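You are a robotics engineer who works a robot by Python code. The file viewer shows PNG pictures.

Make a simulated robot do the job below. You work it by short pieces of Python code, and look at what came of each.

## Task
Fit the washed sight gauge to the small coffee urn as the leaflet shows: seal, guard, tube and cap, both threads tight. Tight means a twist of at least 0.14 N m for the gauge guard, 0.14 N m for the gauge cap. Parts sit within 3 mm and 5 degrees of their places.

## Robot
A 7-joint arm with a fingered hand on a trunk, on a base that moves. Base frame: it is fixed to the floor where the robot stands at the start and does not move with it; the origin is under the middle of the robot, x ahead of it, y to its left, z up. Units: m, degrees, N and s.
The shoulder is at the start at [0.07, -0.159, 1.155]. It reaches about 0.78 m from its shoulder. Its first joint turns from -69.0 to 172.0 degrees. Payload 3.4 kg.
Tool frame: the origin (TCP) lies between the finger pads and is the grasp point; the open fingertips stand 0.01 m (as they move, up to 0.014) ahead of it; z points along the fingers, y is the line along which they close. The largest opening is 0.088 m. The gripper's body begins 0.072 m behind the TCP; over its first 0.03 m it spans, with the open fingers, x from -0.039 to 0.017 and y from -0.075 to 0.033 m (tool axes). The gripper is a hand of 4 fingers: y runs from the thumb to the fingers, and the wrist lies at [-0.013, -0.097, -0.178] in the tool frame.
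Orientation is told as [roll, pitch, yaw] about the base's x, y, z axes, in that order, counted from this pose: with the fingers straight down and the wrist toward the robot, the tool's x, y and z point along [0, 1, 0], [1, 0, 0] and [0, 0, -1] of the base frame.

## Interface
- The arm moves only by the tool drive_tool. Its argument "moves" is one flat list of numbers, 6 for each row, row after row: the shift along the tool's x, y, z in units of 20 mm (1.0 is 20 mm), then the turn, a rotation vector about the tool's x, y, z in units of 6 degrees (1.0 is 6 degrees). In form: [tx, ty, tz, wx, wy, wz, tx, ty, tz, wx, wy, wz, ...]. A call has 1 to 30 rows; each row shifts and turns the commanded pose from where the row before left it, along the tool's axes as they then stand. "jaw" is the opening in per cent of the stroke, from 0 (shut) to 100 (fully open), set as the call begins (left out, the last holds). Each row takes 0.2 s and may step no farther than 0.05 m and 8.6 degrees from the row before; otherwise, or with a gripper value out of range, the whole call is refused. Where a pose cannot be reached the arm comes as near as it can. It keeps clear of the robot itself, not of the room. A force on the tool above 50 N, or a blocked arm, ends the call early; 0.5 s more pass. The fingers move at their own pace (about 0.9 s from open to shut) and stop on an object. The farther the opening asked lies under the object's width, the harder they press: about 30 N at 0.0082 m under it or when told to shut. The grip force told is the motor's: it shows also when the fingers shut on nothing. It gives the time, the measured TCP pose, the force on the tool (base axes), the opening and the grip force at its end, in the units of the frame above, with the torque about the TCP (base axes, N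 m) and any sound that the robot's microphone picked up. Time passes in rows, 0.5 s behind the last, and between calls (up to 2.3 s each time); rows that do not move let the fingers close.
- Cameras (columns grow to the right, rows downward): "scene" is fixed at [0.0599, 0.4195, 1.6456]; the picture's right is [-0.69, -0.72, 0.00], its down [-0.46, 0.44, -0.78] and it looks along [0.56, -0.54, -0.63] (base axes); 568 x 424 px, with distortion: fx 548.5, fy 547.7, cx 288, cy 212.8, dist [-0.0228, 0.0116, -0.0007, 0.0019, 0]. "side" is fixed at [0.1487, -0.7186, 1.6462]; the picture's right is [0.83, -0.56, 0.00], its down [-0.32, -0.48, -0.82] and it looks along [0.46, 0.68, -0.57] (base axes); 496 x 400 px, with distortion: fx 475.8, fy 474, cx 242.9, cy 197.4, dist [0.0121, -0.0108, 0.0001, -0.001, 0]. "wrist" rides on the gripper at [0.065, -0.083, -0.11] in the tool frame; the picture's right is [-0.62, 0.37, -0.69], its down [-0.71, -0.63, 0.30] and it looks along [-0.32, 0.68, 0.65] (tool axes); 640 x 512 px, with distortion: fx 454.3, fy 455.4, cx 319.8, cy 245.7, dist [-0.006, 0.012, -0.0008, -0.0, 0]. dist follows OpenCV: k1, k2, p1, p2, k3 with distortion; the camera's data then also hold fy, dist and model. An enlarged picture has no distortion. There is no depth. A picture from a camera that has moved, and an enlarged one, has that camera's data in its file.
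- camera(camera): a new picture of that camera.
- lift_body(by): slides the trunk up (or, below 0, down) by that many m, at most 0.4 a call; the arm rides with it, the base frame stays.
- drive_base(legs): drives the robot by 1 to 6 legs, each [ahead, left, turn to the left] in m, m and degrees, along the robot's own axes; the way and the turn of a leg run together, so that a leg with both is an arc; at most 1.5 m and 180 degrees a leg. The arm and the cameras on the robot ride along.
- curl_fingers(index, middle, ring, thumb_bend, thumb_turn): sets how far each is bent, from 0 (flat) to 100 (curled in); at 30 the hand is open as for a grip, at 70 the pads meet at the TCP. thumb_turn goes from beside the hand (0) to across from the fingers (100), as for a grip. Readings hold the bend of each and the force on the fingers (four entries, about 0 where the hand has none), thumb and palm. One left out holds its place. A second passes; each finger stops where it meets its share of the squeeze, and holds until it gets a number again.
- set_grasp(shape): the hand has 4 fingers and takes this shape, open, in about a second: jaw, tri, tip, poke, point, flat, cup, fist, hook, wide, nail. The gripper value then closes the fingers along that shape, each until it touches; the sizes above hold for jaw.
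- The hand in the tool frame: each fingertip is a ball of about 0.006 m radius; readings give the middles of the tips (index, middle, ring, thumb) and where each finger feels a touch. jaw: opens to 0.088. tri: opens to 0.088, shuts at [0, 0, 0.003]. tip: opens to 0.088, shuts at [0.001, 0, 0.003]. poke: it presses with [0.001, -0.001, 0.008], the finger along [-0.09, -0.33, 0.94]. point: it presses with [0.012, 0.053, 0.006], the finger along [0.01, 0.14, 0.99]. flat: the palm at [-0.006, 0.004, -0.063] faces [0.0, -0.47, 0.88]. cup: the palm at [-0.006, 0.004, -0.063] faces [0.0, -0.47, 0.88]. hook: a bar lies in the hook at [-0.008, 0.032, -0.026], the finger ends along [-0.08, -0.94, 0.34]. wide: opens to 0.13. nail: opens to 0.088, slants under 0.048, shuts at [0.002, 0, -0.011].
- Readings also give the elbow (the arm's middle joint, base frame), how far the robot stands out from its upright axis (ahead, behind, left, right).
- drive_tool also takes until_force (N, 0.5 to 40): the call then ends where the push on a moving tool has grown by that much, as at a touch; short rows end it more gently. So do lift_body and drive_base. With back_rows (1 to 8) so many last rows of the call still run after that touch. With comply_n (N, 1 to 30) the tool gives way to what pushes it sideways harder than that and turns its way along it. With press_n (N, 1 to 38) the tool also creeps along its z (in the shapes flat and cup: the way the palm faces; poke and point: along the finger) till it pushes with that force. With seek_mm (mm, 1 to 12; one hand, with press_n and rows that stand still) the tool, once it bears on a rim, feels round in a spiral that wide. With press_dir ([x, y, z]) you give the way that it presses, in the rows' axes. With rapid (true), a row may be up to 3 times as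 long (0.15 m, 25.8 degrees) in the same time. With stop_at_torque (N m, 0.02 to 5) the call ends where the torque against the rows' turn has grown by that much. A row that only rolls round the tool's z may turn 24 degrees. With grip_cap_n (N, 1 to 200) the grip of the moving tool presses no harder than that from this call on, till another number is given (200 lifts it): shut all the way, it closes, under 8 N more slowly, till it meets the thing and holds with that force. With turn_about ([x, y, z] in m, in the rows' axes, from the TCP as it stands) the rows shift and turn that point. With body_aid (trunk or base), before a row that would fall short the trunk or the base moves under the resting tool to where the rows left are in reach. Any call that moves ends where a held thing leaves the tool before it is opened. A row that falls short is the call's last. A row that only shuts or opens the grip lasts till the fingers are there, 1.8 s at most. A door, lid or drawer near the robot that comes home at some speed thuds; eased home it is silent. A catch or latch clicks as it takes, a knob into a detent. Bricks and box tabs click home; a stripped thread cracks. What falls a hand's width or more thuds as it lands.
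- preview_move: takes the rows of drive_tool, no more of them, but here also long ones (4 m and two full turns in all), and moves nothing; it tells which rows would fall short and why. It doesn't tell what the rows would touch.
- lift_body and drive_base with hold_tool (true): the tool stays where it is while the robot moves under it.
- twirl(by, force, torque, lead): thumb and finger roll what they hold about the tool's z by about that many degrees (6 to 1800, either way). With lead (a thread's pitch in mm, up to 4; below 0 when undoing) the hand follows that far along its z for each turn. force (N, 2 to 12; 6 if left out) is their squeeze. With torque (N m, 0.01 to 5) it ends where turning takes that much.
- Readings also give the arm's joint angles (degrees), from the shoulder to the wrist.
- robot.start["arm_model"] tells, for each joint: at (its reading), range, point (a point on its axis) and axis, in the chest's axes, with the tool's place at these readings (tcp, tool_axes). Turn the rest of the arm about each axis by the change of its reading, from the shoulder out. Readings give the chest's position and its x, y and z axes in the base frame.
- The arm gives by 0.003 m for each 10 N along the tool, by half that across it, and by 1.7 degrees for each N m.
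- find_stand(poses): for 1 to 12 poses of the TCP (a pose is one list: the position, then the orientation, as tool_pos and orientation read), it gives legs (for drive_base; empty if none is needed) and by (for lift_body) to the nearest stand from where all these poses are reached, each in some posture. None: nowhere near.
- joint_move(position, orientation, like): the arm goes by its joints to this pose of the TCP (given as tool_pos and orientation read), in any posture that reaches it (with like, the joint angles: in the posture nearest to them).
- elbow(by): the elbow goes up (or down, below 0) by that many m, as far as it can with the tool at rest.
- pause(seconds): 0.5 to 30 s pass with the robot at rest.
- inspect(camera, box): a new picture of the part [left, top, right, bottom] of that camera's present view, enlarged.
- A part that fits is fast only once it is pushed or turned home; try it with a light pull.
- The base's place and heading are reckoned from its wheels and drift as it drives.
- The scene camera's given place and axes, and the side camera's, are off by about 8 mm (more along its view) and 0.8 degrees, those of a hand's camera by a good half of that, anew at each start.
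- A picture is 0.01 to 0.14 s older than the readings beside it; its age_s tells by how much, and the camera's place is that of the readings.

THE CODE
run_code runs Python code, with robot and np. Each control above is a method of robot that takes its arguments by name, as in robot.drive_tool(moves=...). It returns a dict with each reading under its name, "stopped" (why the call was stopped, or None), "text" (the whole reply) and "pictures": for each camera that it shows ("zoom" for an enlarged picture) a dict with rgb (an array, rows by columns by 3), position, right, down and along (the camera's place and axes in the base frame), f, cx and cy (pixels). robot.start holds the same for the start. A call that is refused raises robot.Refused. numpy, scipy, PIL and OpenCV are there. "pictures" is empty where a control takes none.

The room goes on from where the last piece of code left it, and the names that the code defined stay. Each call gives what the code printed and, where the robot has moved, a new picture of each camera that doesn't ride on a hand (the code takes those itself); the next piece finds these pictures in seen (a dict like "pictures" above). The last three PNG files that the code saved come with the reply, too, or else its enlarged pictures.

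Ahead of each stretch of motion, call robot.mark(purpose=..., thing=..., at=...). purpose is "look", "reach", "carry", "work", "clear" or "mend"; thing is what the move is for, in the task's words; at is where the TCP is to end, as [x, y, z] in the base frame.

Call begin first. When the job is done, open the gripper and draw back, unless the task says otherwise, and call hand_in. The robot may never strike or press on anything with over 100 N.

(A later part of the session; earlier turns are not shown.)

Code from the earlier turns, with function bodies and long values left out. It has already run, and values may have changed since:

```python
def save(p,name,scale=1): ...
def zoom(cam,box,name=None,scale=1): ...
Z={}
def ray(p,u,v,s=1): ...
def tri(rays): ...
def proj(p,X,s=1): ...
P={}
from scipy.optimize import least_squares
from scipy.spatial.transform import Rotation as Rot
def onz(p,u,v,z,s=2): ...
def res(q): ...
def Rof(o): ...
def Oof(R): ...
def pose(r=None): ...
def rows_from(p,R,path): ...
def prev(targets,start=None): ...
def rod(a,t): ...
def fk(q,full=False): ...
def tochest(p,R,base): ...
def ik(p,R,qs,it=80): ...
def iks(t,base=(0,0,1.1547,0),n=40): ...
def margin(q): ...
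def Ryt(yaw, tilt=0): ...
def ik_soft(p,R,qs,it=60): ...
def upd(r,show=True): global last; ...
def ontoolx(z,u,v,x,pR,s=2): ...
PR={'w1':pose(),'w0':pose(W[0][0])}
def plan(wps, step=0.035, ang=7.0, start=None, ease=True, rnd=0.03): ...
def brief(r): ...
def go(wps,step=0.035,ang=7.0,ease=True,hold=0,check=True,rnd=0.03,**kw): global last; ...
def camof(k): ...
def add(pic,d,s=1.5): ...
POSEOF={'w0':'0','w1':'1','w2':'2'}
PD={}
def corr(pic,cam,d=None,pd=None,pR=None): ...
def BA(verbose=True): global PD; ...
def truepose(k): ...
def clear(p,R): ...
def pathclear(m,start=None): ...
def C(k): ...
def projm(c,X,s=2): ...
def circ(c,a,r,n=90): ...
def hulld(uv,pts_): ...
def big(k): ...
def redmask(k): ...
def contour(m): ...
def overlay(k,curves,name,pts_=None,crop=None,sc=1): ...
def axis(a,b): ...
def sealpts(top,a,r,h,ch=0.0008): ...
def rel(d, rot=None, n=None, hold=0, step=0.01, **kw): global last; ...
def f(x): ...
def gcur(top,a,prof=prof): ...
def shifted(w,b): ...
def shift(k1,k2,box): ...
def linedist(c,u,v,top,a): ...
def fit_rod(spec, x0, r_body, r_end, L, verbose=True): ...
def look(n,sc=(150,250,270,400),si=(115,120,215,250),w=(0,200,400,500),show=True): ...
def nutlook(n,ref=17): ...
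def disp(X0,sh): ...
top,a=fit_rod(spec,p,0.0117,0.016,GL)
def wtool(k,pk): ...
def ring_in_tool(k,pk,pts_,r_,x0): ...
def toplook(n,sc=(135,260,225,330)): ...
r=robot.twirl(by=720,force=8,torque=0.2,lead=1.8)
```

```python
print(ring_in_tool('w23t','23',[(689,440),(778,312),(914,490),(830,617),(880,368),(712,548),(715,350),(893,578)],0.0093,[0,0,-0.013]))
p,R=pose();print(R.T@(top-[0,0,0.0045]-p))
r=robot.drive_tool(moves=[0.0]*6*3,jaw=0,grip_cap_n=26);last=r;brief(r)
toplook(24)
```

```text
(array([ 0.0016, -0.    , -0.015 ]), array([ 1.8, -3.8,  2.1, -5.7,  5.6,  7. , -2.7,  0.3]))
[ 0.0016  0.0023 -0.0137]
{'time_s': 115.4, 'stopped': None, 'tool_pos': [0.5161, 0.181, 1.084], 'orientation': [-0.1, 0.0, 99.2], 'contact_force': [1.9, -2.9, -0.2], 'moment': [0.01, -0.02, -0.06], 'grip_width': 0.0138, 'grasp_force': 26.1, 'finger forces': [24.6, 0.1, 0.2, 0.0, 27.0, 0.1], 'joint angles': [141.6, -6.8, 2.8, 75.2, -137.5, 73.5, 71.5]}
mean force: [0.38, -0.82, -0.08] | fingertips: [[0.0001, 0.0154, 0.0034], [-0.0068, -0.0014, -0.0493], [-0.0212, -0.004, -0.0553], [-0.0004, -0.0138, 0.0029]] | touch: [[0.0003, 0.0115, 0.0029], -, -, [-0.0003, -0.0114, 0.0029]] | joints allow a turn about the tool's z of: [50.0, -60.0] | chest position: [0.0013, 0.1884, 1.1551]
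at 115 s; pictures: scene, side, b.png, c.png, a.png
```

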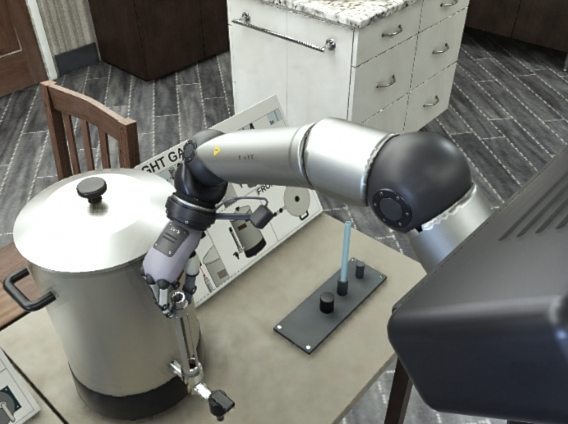

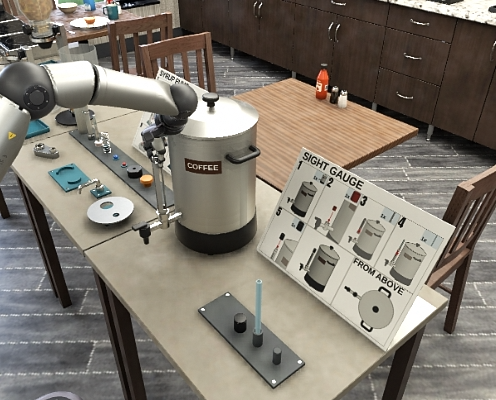

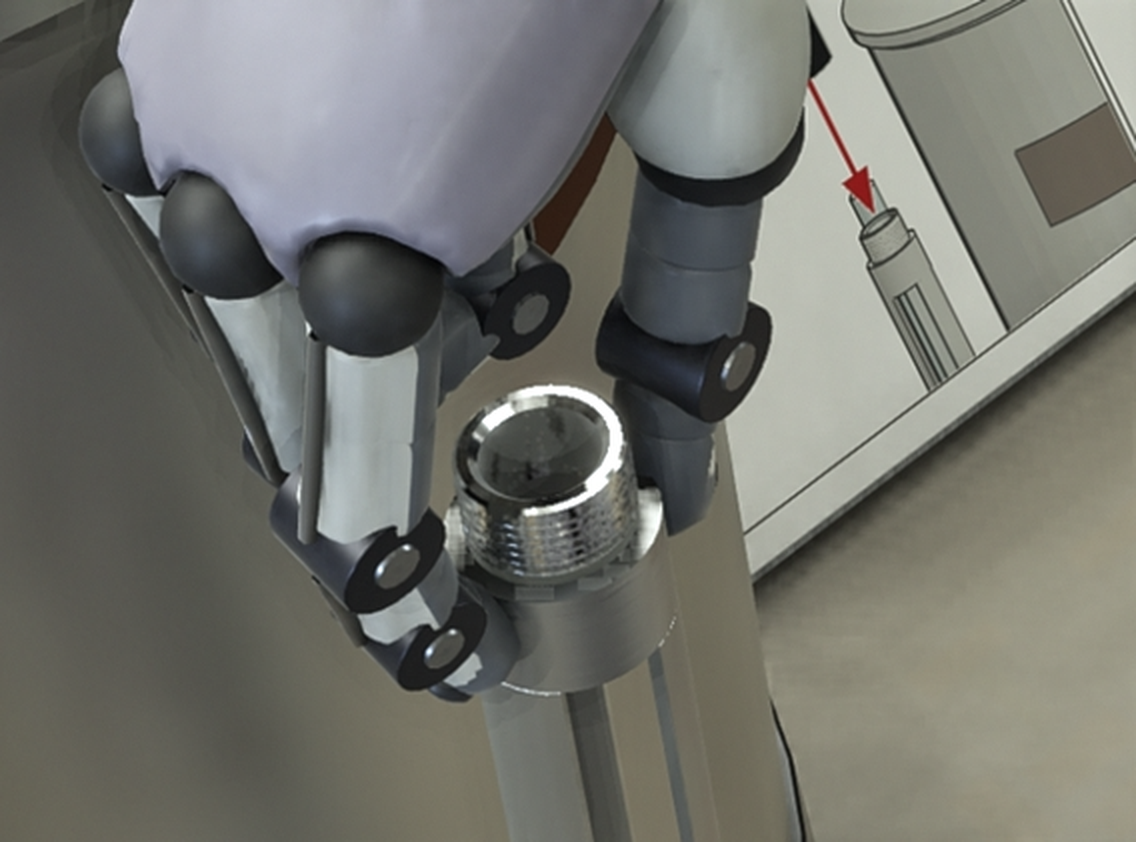

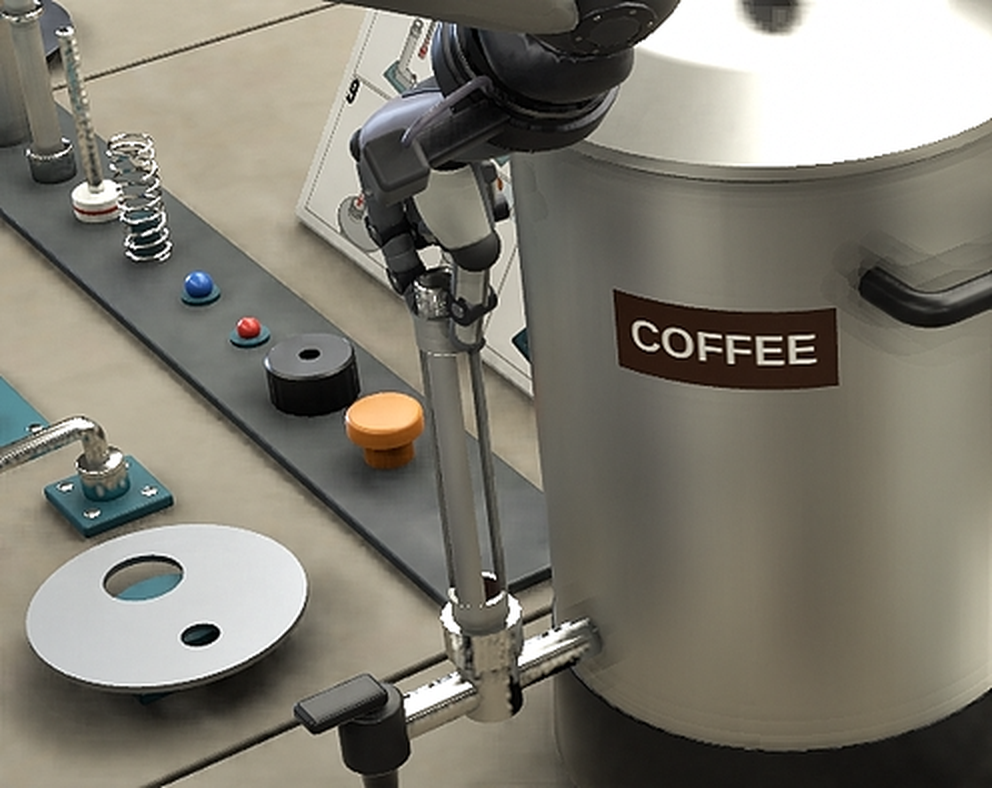

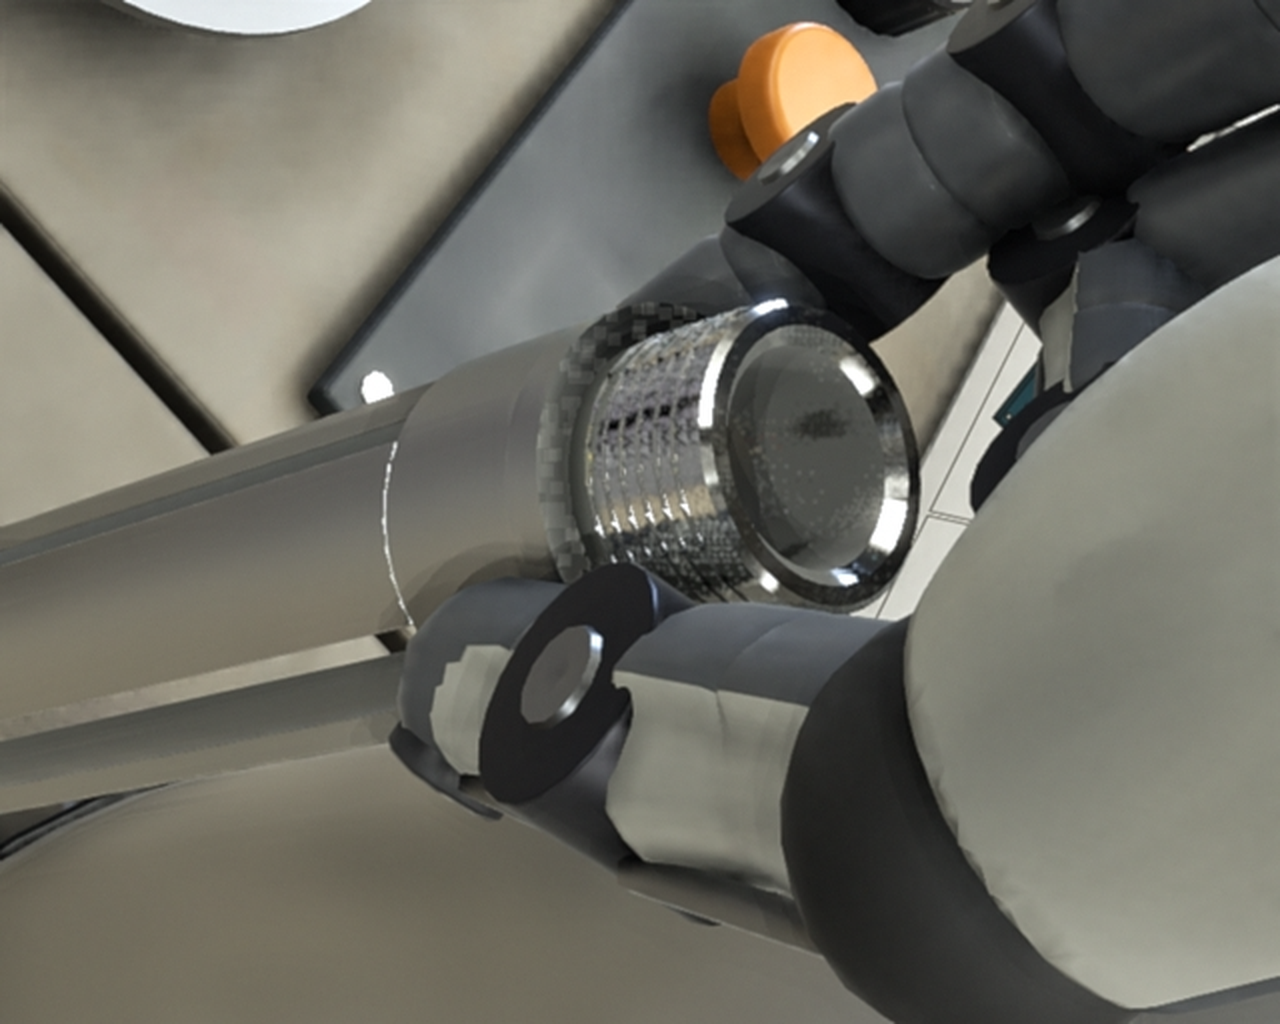

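```python
def turn(deg,per=2.0,stop=0.22,about=(0.0005,0.0008,0.003),hold=0):
    global last
    n=int(np.ceil(abs(deg)/per))
    r=robot.drive_tool(moves=[0,0,0,0,0,deg/n/6]*n+[0]*(6*hold),stop_at_torque=stop,turn_about=list(about));last=r;brief(r);return r
def meanM(n=1,s=0.5):
    global last
    out=[]
    for i in range(n):
        r=robot.pause(seconds=s);last=r;out.append(r['moment'])
    print('moments',out,'mean force',r.get('mean force'));return np.mean(out,0)
r=turn(26,2.0,0.24)
toplook(25)
```

```text
{'time_s': 119.6, 'stopped': 'stopped in row 13: the torque grew by the amount asked; the commanded pose is now the measured one', 'tool_pos': [0.5159, 0.1814, 1.0825], 'orientation': [-0.1, 0.0, 74.2], 'contact_force': [0.4, 0.3, 0.0], 'moment': [-0.02, 0.0, 0.27], 'grip_width': 0.0139, 'grasp_force': 26.3, 'finger forces': [28.5, 0.0, 0.0, 0.0, 28.3, 0.0], 'joint angles': [150.3, -9.5, 0.9, 89.7, -127.4, 56.9, 83.2]}
fingertips: [[0.0007, 0.0139, 0.0025], [-0.0069, -0.0022, -0.0498], [-0.0212, -0.004, -0.0553], [-0.0024, -0.0151, 0.0017]] | touch: [[-0.0005, 0.0122, 0.0036], -, -, [-0.0022, -0.0109, 0.0014]] | joints allow a turn about the tool's z of: [30.0, -80.0] | chest position: [0.0009, 0.1889, 1.1554] | stopped in row 13: the torque grew by the amount asked; the commanded pose is now the measured one
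at 120 s; pictures: scene, side, b.png, c.png, a.png
```

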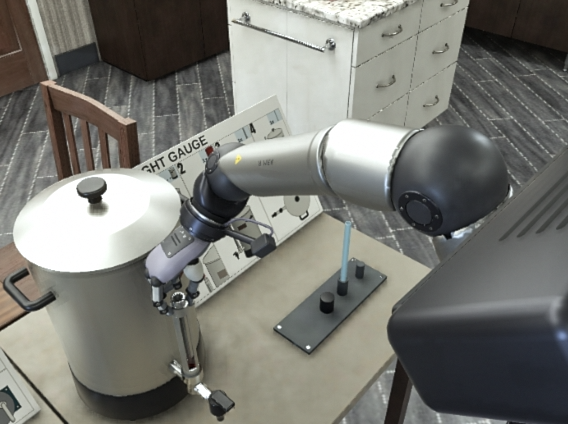

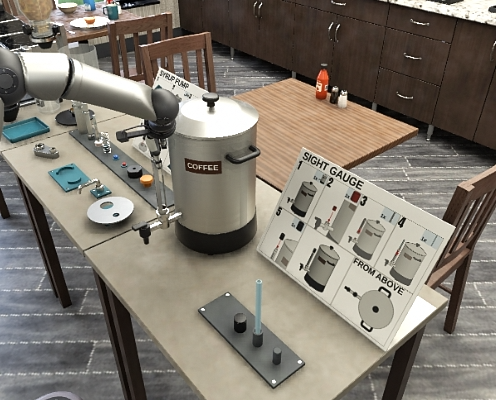

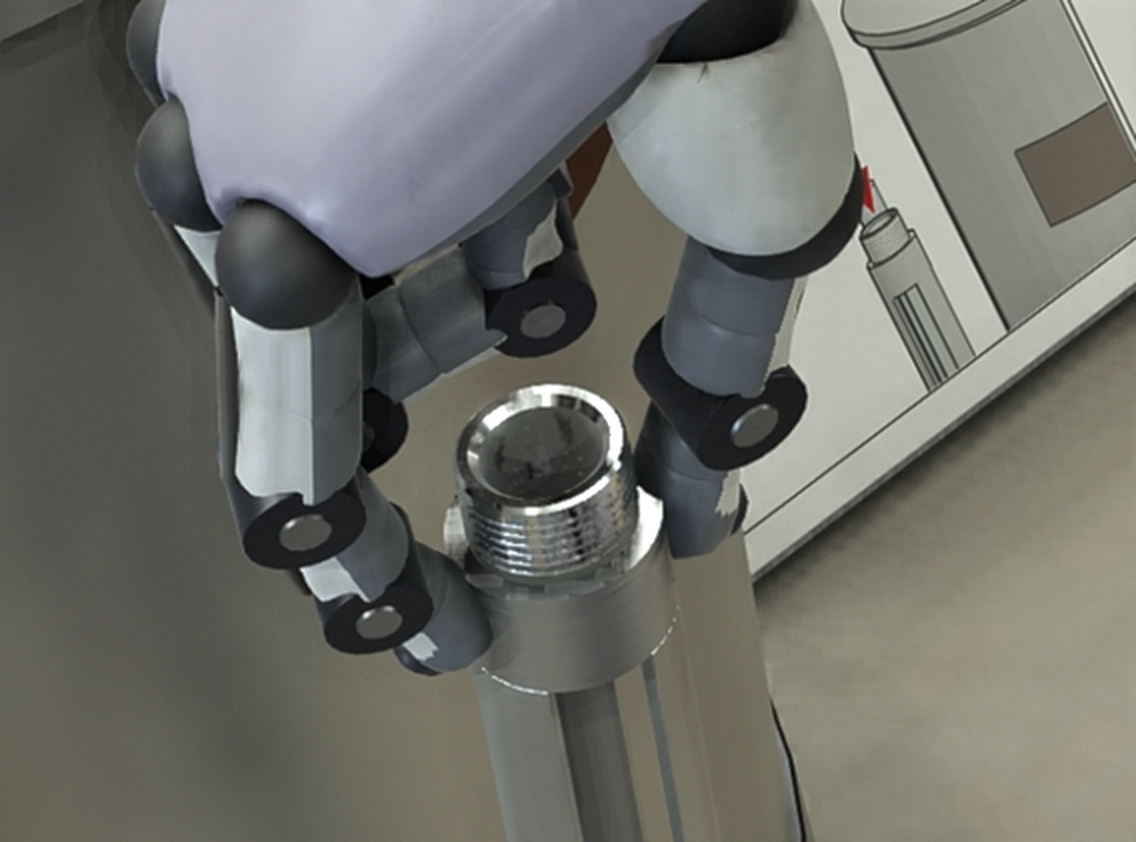

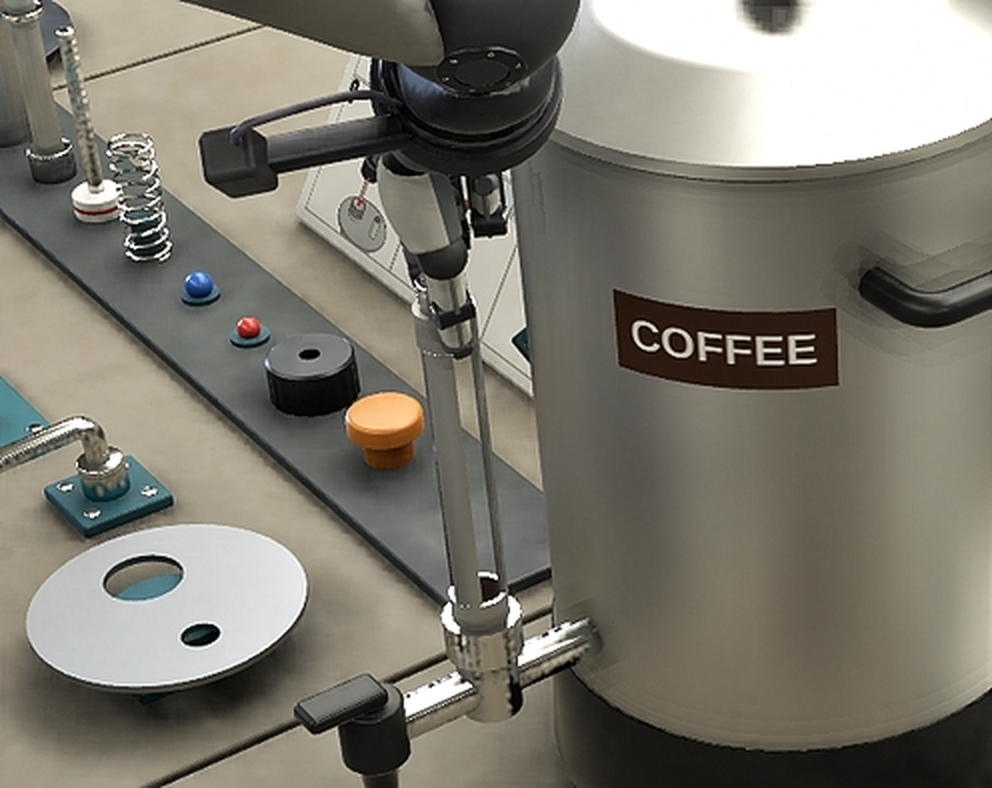

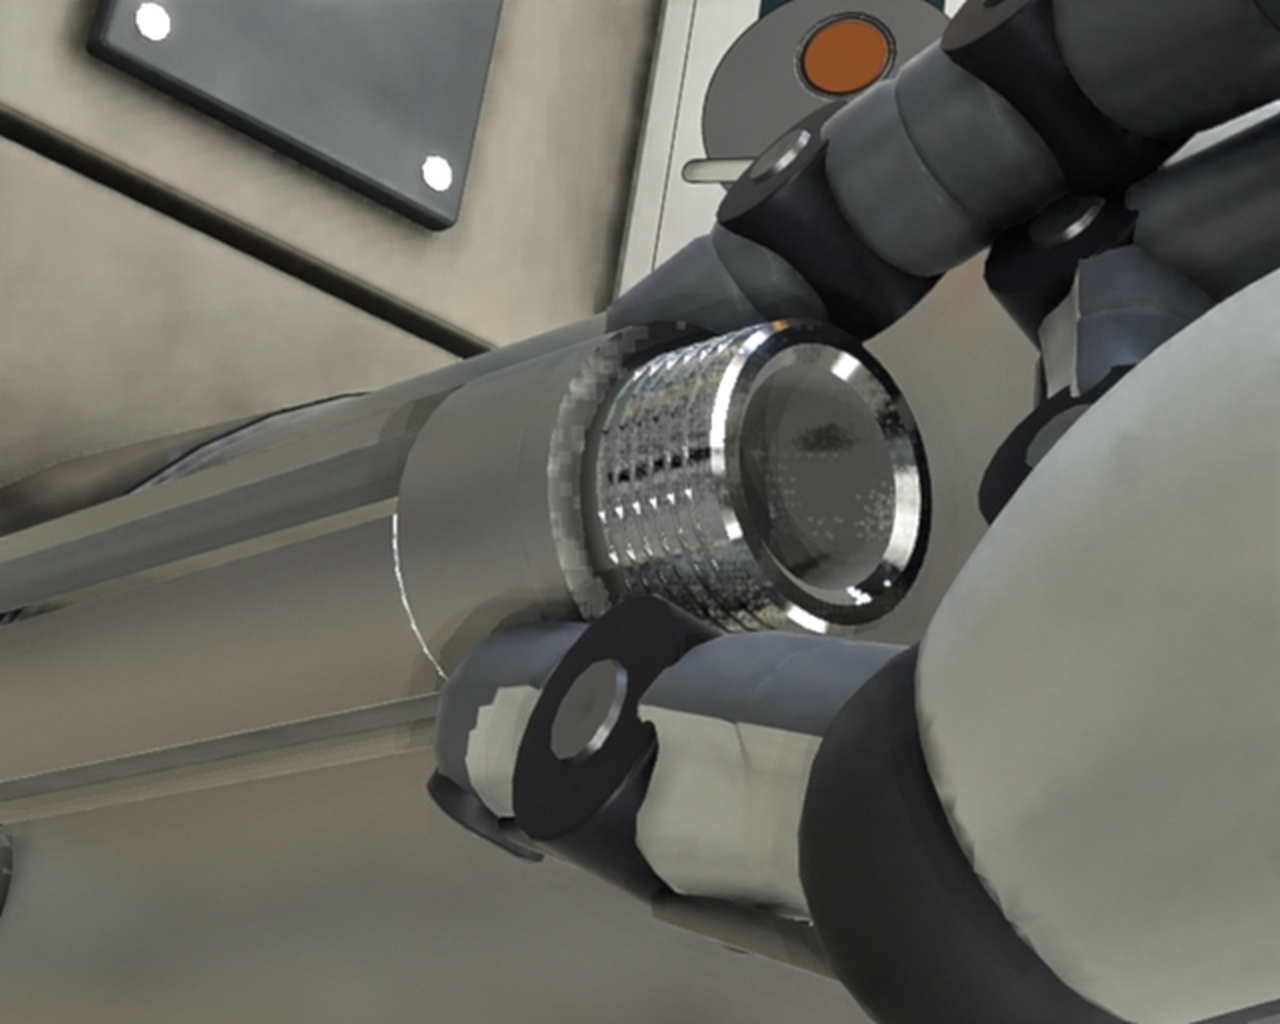

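```python
p,R=pose()
robot.mark(purpose='clear',thing='gauge guard',at=(p+[-0.005,-0.005,0.045]).tolist())
m=rows_from(p,R,[(p,R),(p,R),(p+[0,0,0.005],R),(p+[0,0,0.02],R),(p+[-0.004,-0.004,0.042],R)])
r=robot.drive_tool(moves=m,jaw=40);last=r;brief(r)
ONTRAY={'tube'}
Rb=Ryt(45,0);T=P['tube']
wps=[([0.51,0.10,1.135],Ryt(68,0)),([T[0],T[1]+0.02,1.07],Rb),([T[0],T[1],1.045],Rb),([T[0],T[1],1.012],Rb)]
m=plan(wps,rnd=0.02);print(len(m)//6,pathclear(m),robot.preview_move(moves=m)['text'])
Z['sc26t']=zoom('scene',[135,260,225,330],'b.png',2);Z['si26t']=zoom('side',[115,120,205,190],'c.png',2)
Z['sc26n']=zoom('scene',[150,325,240,400],'a.png',2);Z['si26n']=zoom('side',[125,175,205,240])
```

```text
{'time_s': 122.4, 'stopped': None, 'tool_pos': [0.5099, 0.1766, 1.1245], 'orientation': [-0.1, 0.0, 73.8], 'contact_force': [-0.3, 0.1, -0.2], 'moment': [-0.01, 0.02, 0.03], 'grip_width': 0.0362, 'grasp_force': 0.1, 'finger forces': [0.0, 0.0, 0.1, 0.0, 0.0, 0.0], 'joint angles': [154.4, -10.3, -0.9, 87.7, -128.5, 62.3, 87.3]}
fingertips: [[0.0005, 0.0239, 0.0026], [-0.0081, -0.0029, -0.0388], [-0.0212, -0.0065, -0.047], [-0.0006, -0.0233, 0.0019]] | joints allow a turn about the tool's z of: [20.0, -70.0] | chest position: [0.0012, 0.1892, 1.1559]
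14 {'urn': 0.007, 'handle': 0.08, 'tube': 0.012} every row is in reach
fingertips at the last pose, as now bent (base frame): [[0.559, -0.175, 1.009], [0.545, -0.2, 1.051], [0.552, -0.212, 1.059], [0.525, -0.209, 1.01]]
at 122 s; pictures: scene, side, b.png, c.png, a.png
```

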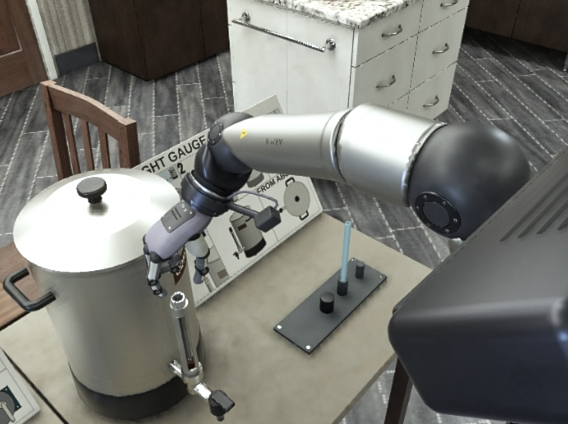

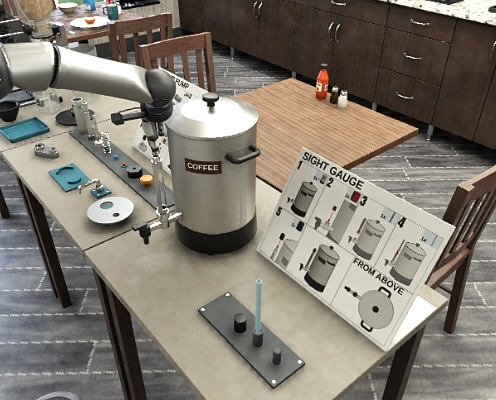

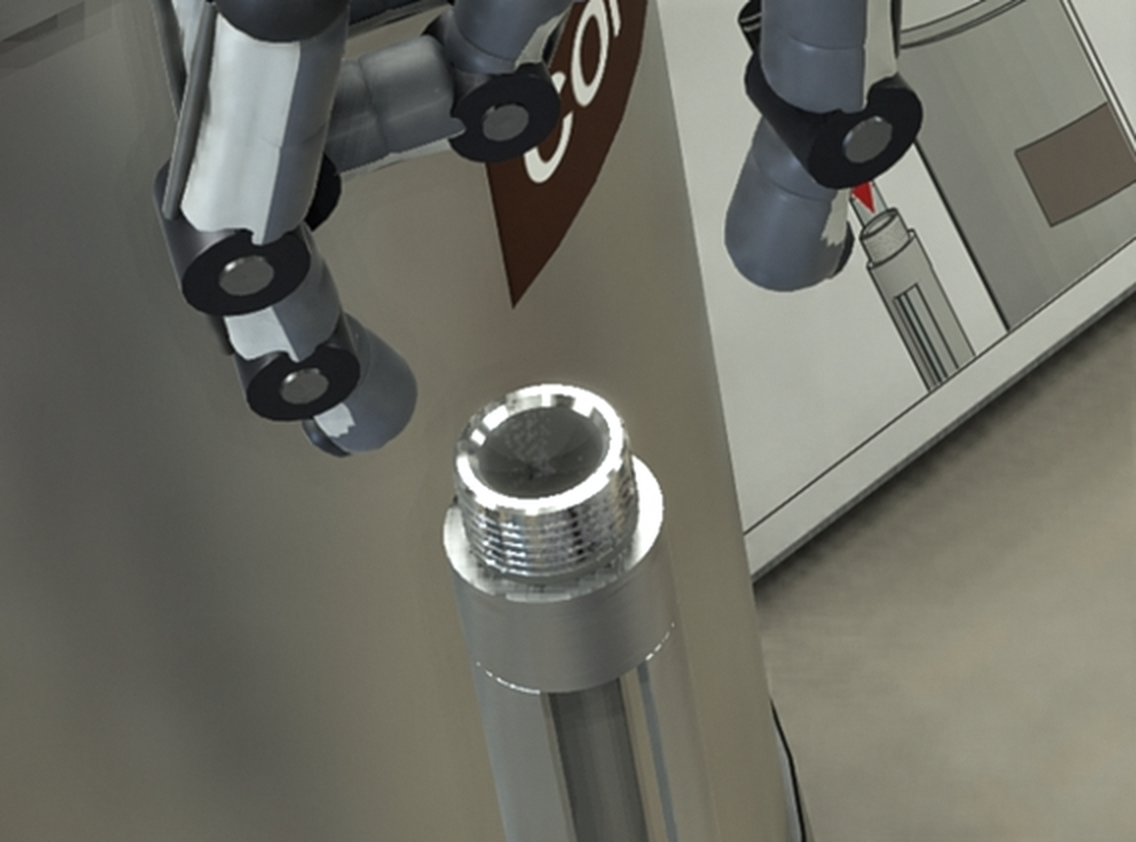

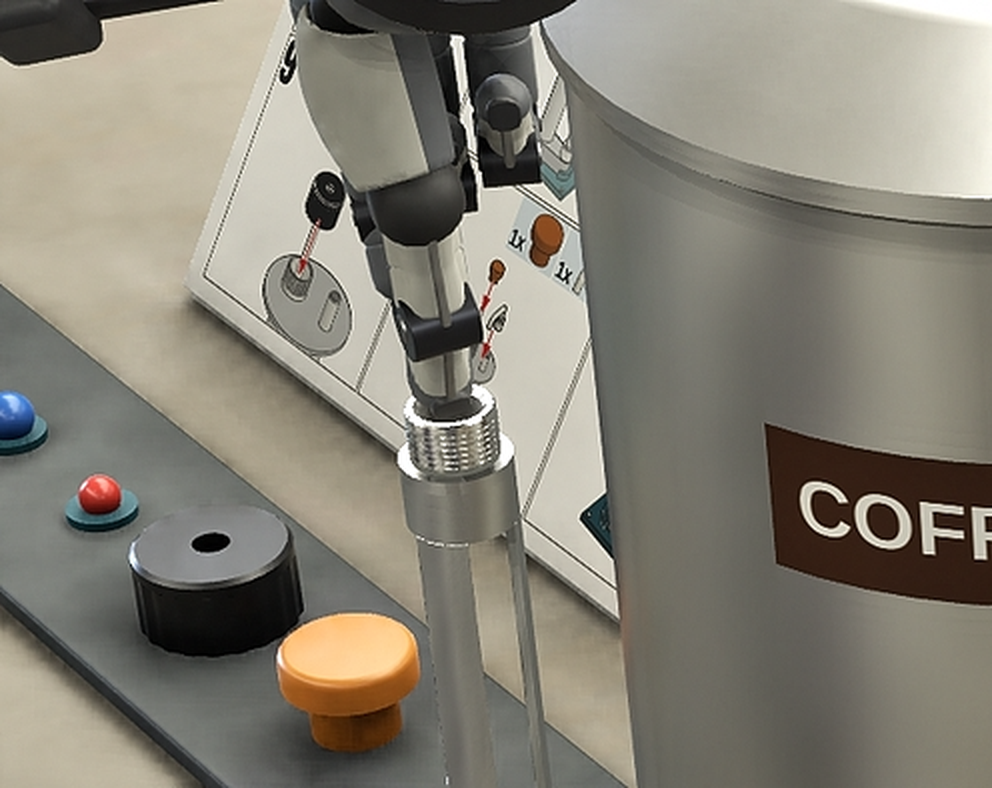

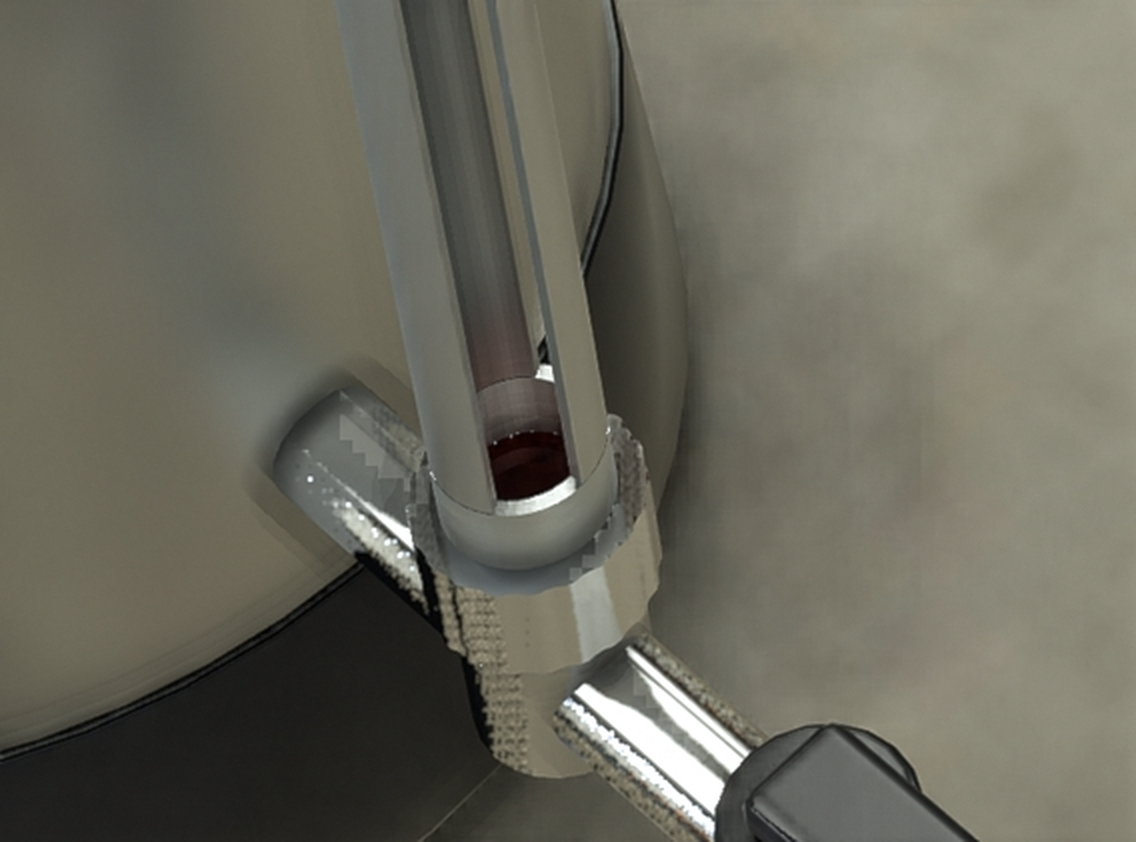

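```python
G,e=tri([ray(C('sc26t'),541,448,2),ray(C('si26t'),450,406,2)]);print('guard top',G,e)
robot.mark(purpose='reach',thing='gauge tube',at=[T[0],T[1],0.987])
r=go(wps,rnd=0.02,jaw=33)
Z['w27']=zoom('wrist',[120,180,420,420],'a.png',2);PR['27']=pose();POSEOF['w27']='27'
Z['sc27']=zoom('scene',[305,175,390,245],'b.png',2)
Z['si27']=zoom('side',[220,235,305,310],'c.png',2)
p,R=pose()
for t in [0,3]: print([proj(C(k),p+R@np.array(last['fingertips'][t]),2)[0] for k in ['w27','sc27','si27']])
print([proj(C(k),P['tube'],2)[0] for k in ['w27','sc27','si27']])
```

```text
guard top [0.5151 0.1819 1.0988] [np.float64(0.00018764162652891518), np.float64(0.00018764162652885617)]
{'time_s': 125.8, 'stopped': None, 'tool_pos': [0.541, -0.1932, 1.0106], 'orientation': [0.2, -0.1, 45.0], 'contact_force': [-0.3, 0.2, 0.9], 'moment': [-0.01, 0.0, 0.0], 'grip_width': 0.0276, 'grasp_force': 0.0, 'finger forces': [0.0, 0.1, 0.0, 0.0, 0.0, 0.1], 'joint angles': [133.1, 26.5, -25.4, 66.6, -135.4, 63.0, 77.1]}
fingertips: [[-0.0002, 0.0204, 0.0031], [-0.0068, -0.0029, -0.0397], [-0.021, -0.0059, -0.0457], [-0.0005, -0.0212, 0.003]] | joints allow a turn about the tool's z of: [100.0, -40.0] | chest position: [0.0005, 0.1877, 1.156]
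[array([818.7938, 490.3786]), array([446.6305, 498.0447]), array([483.2455, 354.0943])]
[array([604.841 , 890.6571]), array([723.6542, 501.0887]), array([447.6422, 514.8345])]
[array([605.5916, 686.8267]), array([574.7754, 577.8304]), array([458.5719, 486.6909])]
at 126 s; pictures: scene, side, a.png, b.png, c.png
```

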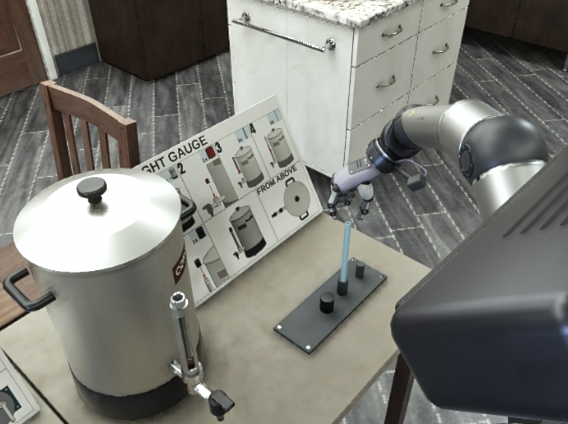

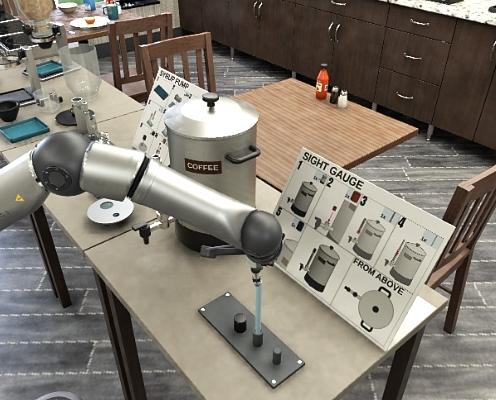

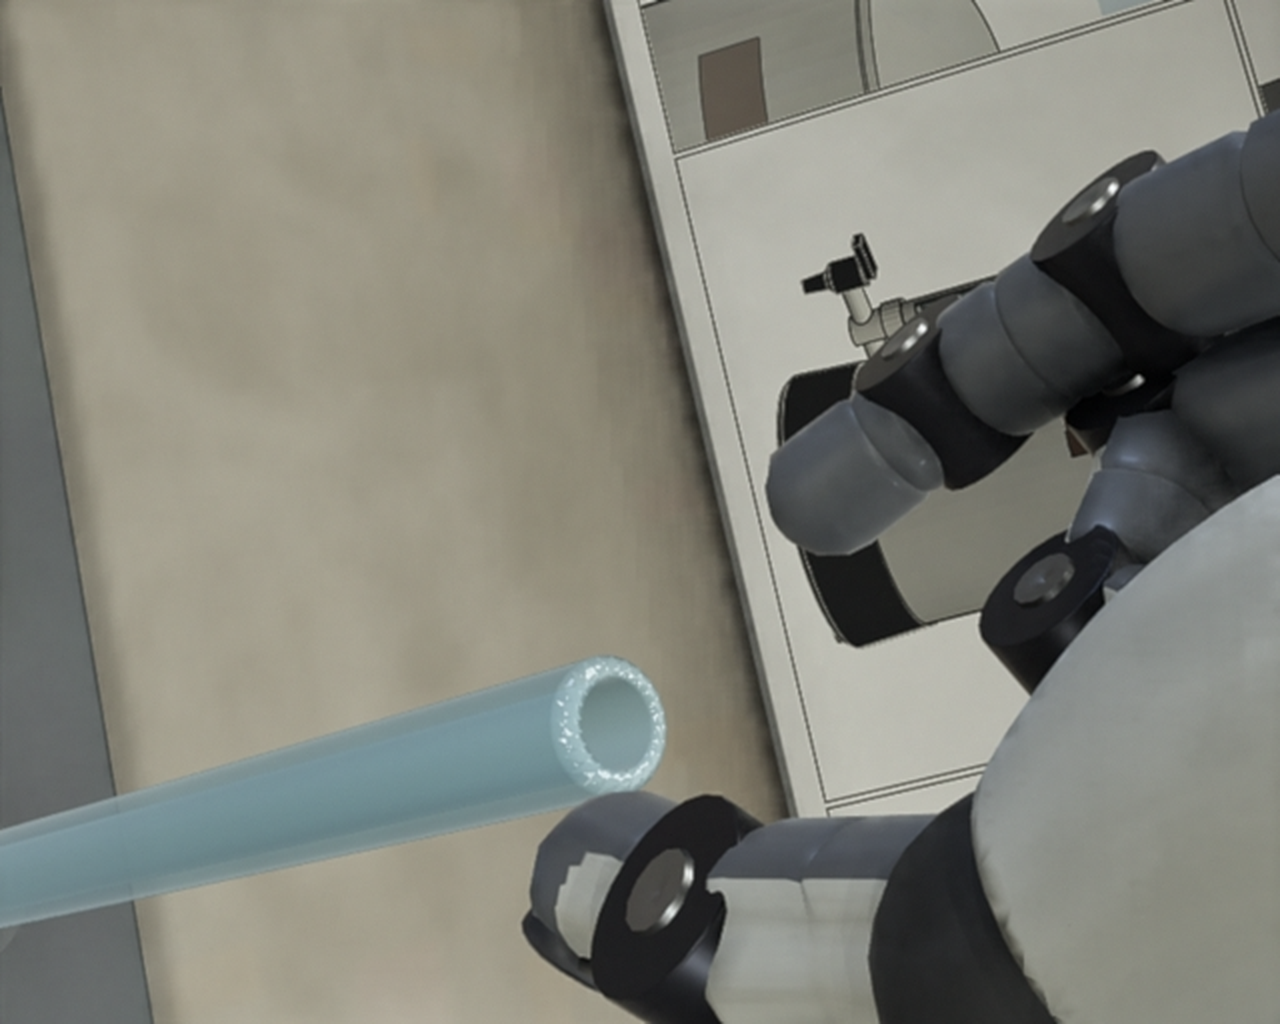

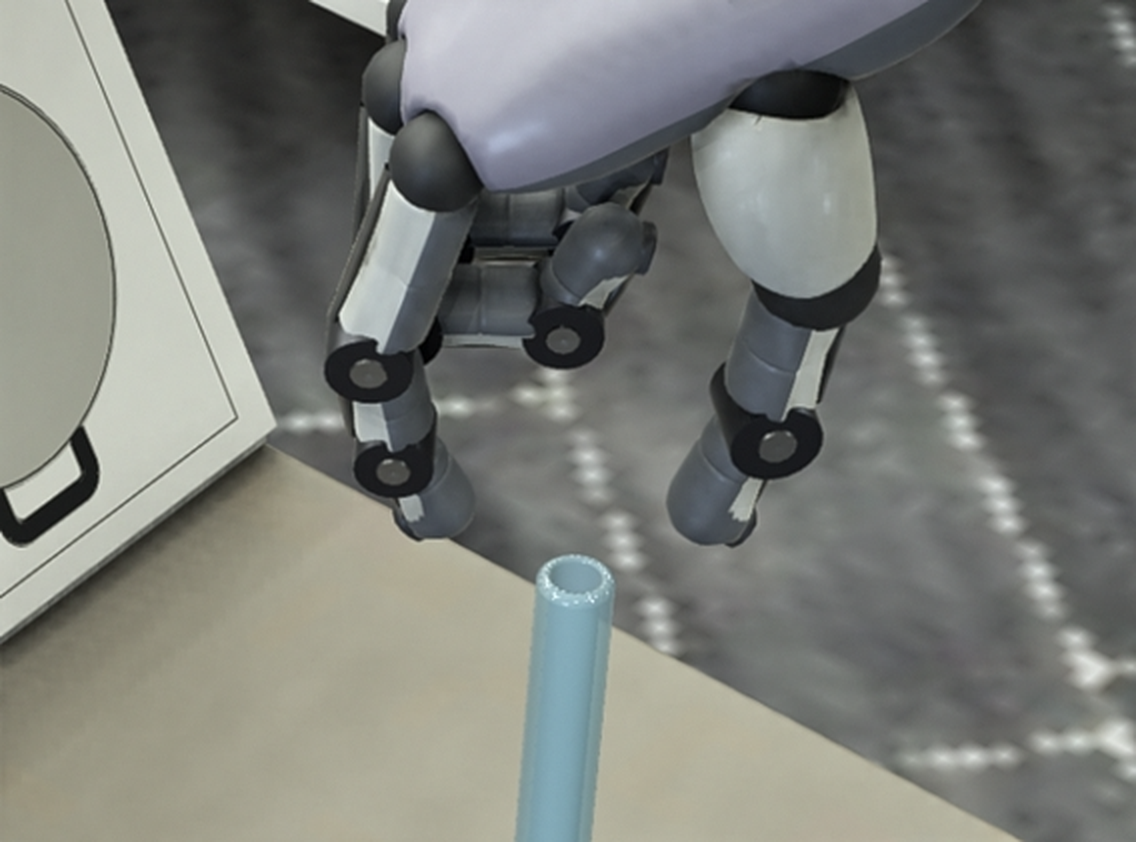

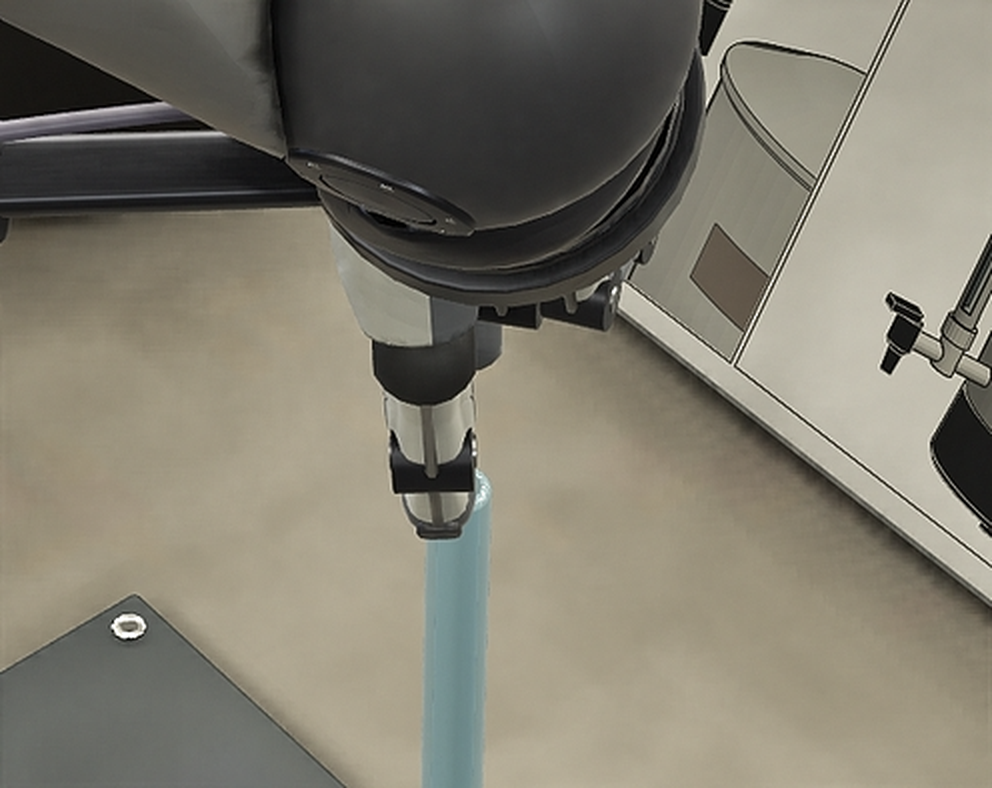

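```python
def refine(pk,wobs,hobs,sp=0.003,sr=0.2):
    # wobs: (pic, world point, u, v, sigma); hobs: (pic, tool point, u, v, sigma)
    p,R=PR[pk]
    def f(x):
        r=list(x[:3]/sp)+list(x[3:]/np.radians(sr));Q=Rot.from_rotvec(x[3:]).as_matrix()
        for k,X,u,v,s in wobs: r+=list((proj(corr(Z[k],'wrist',None,x,PR[pk]),X,2)[0]-[u,v])/s)
        for k,t,u,v,s in hobs: r+=list((proj(C(k),p+x[:3]+Q@R@np.array(t),2)[0]-[u,v])/s)
        return np.array(r)
    s=least_squares(f,np.zeros(6),x_scale=0.001);PD[pk]=s.x;print('pose offset',(s.x[:3]*1000).round(1),np.degrees(s.x[3:]).round(2),s.fun[6:].round(1));return truepose(pk)
ti=[0.0002,0.0198,0.0035];tt=[0.0,-0.0212,0.003]
p,R=refine('27',[('w27',P['tube'],611,724,2.5)],[('sc27',ti,441,505,3),('sc27',tt,705,506,3),('si27',tt,438,505,5)])
gt=R.T@(P['tube']-[0,0,0.010]-p);print(gt)
print('check index',proj(wtool('w27','27'),ti,2)[0])
```

```text
pose offset [-0.1  3.   0.5] [0.03 0.04 0.01] [-1.3 -0.3 -1.2  1.2  2.1  1.2 -0.6 -0.5]
[-0.0015 -0.0019  0.028 ]
check index [810.2324 493.0836]
at 126 s; pictures: none, as the robot has not moved
```

```python
d=gt-np.array([0.0002,-0.0011,0.003]);m=[]
for fr in [0.35,0.35,0.2,0.1]: m+=list(d*fr/0.02)+[0,0,0]
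r=robot.drive_tool(moves=[float(x) for x in m]);last=r;brief(r)
Z['w28']=zoom('wrist',[120,180,420,420],'a.png',2);PR['28']=pose();POSEOF['w28']='28'
Z['sc28']=zoom('scene',[305,175,390,245],'b.png',2)
Z['si28']=zoom('side',[220,235,305,310],'c.png',2)
print(shift('sc27','sc28',(660,400,830,550)),shift('sc27','sc28',(320,330,480,545)),shift('si27','si28',(380,400,475,540)))
```

```text
{'time_s': 126.9, 'stopped': None, 'tool_pos': [0.5437, -0.1949, 0.9868], 'orientation': [0.2, -0.2, 45.0], 'contact_force': [0.2, -0.4, -0.3], 'moment': [0.05, 0.01, 0.0], 'grip_width': 0.0276, 'grasp_force': 0.0, 'finger forces': [0.0, 0.0, 0.1, 0.1, 0.0, 0.0], 'joint angles': [130.0, 27.5, -24.3, 66.2, -134.0, 61.3, 74.9]}
fingertips: [[-0.0002, 0.0204, 0.0031], [-0.0068, -0.0029, -0.0397], [-0.021, -0.0059, -0.0457], [-0.0005, -0.0212, 0.003]] | joints allow a turn about the tool's z of: [100.0, -40.0] | chest position: [0.0006, 0.1877, 1.156]
(-12.8, 118.15, 0.912) (-5.98, 118.79, 0.763) (8.19, 102.25, 0.929)
at 127 s; pictures: scene, side, a.png, b.png, c.png
```

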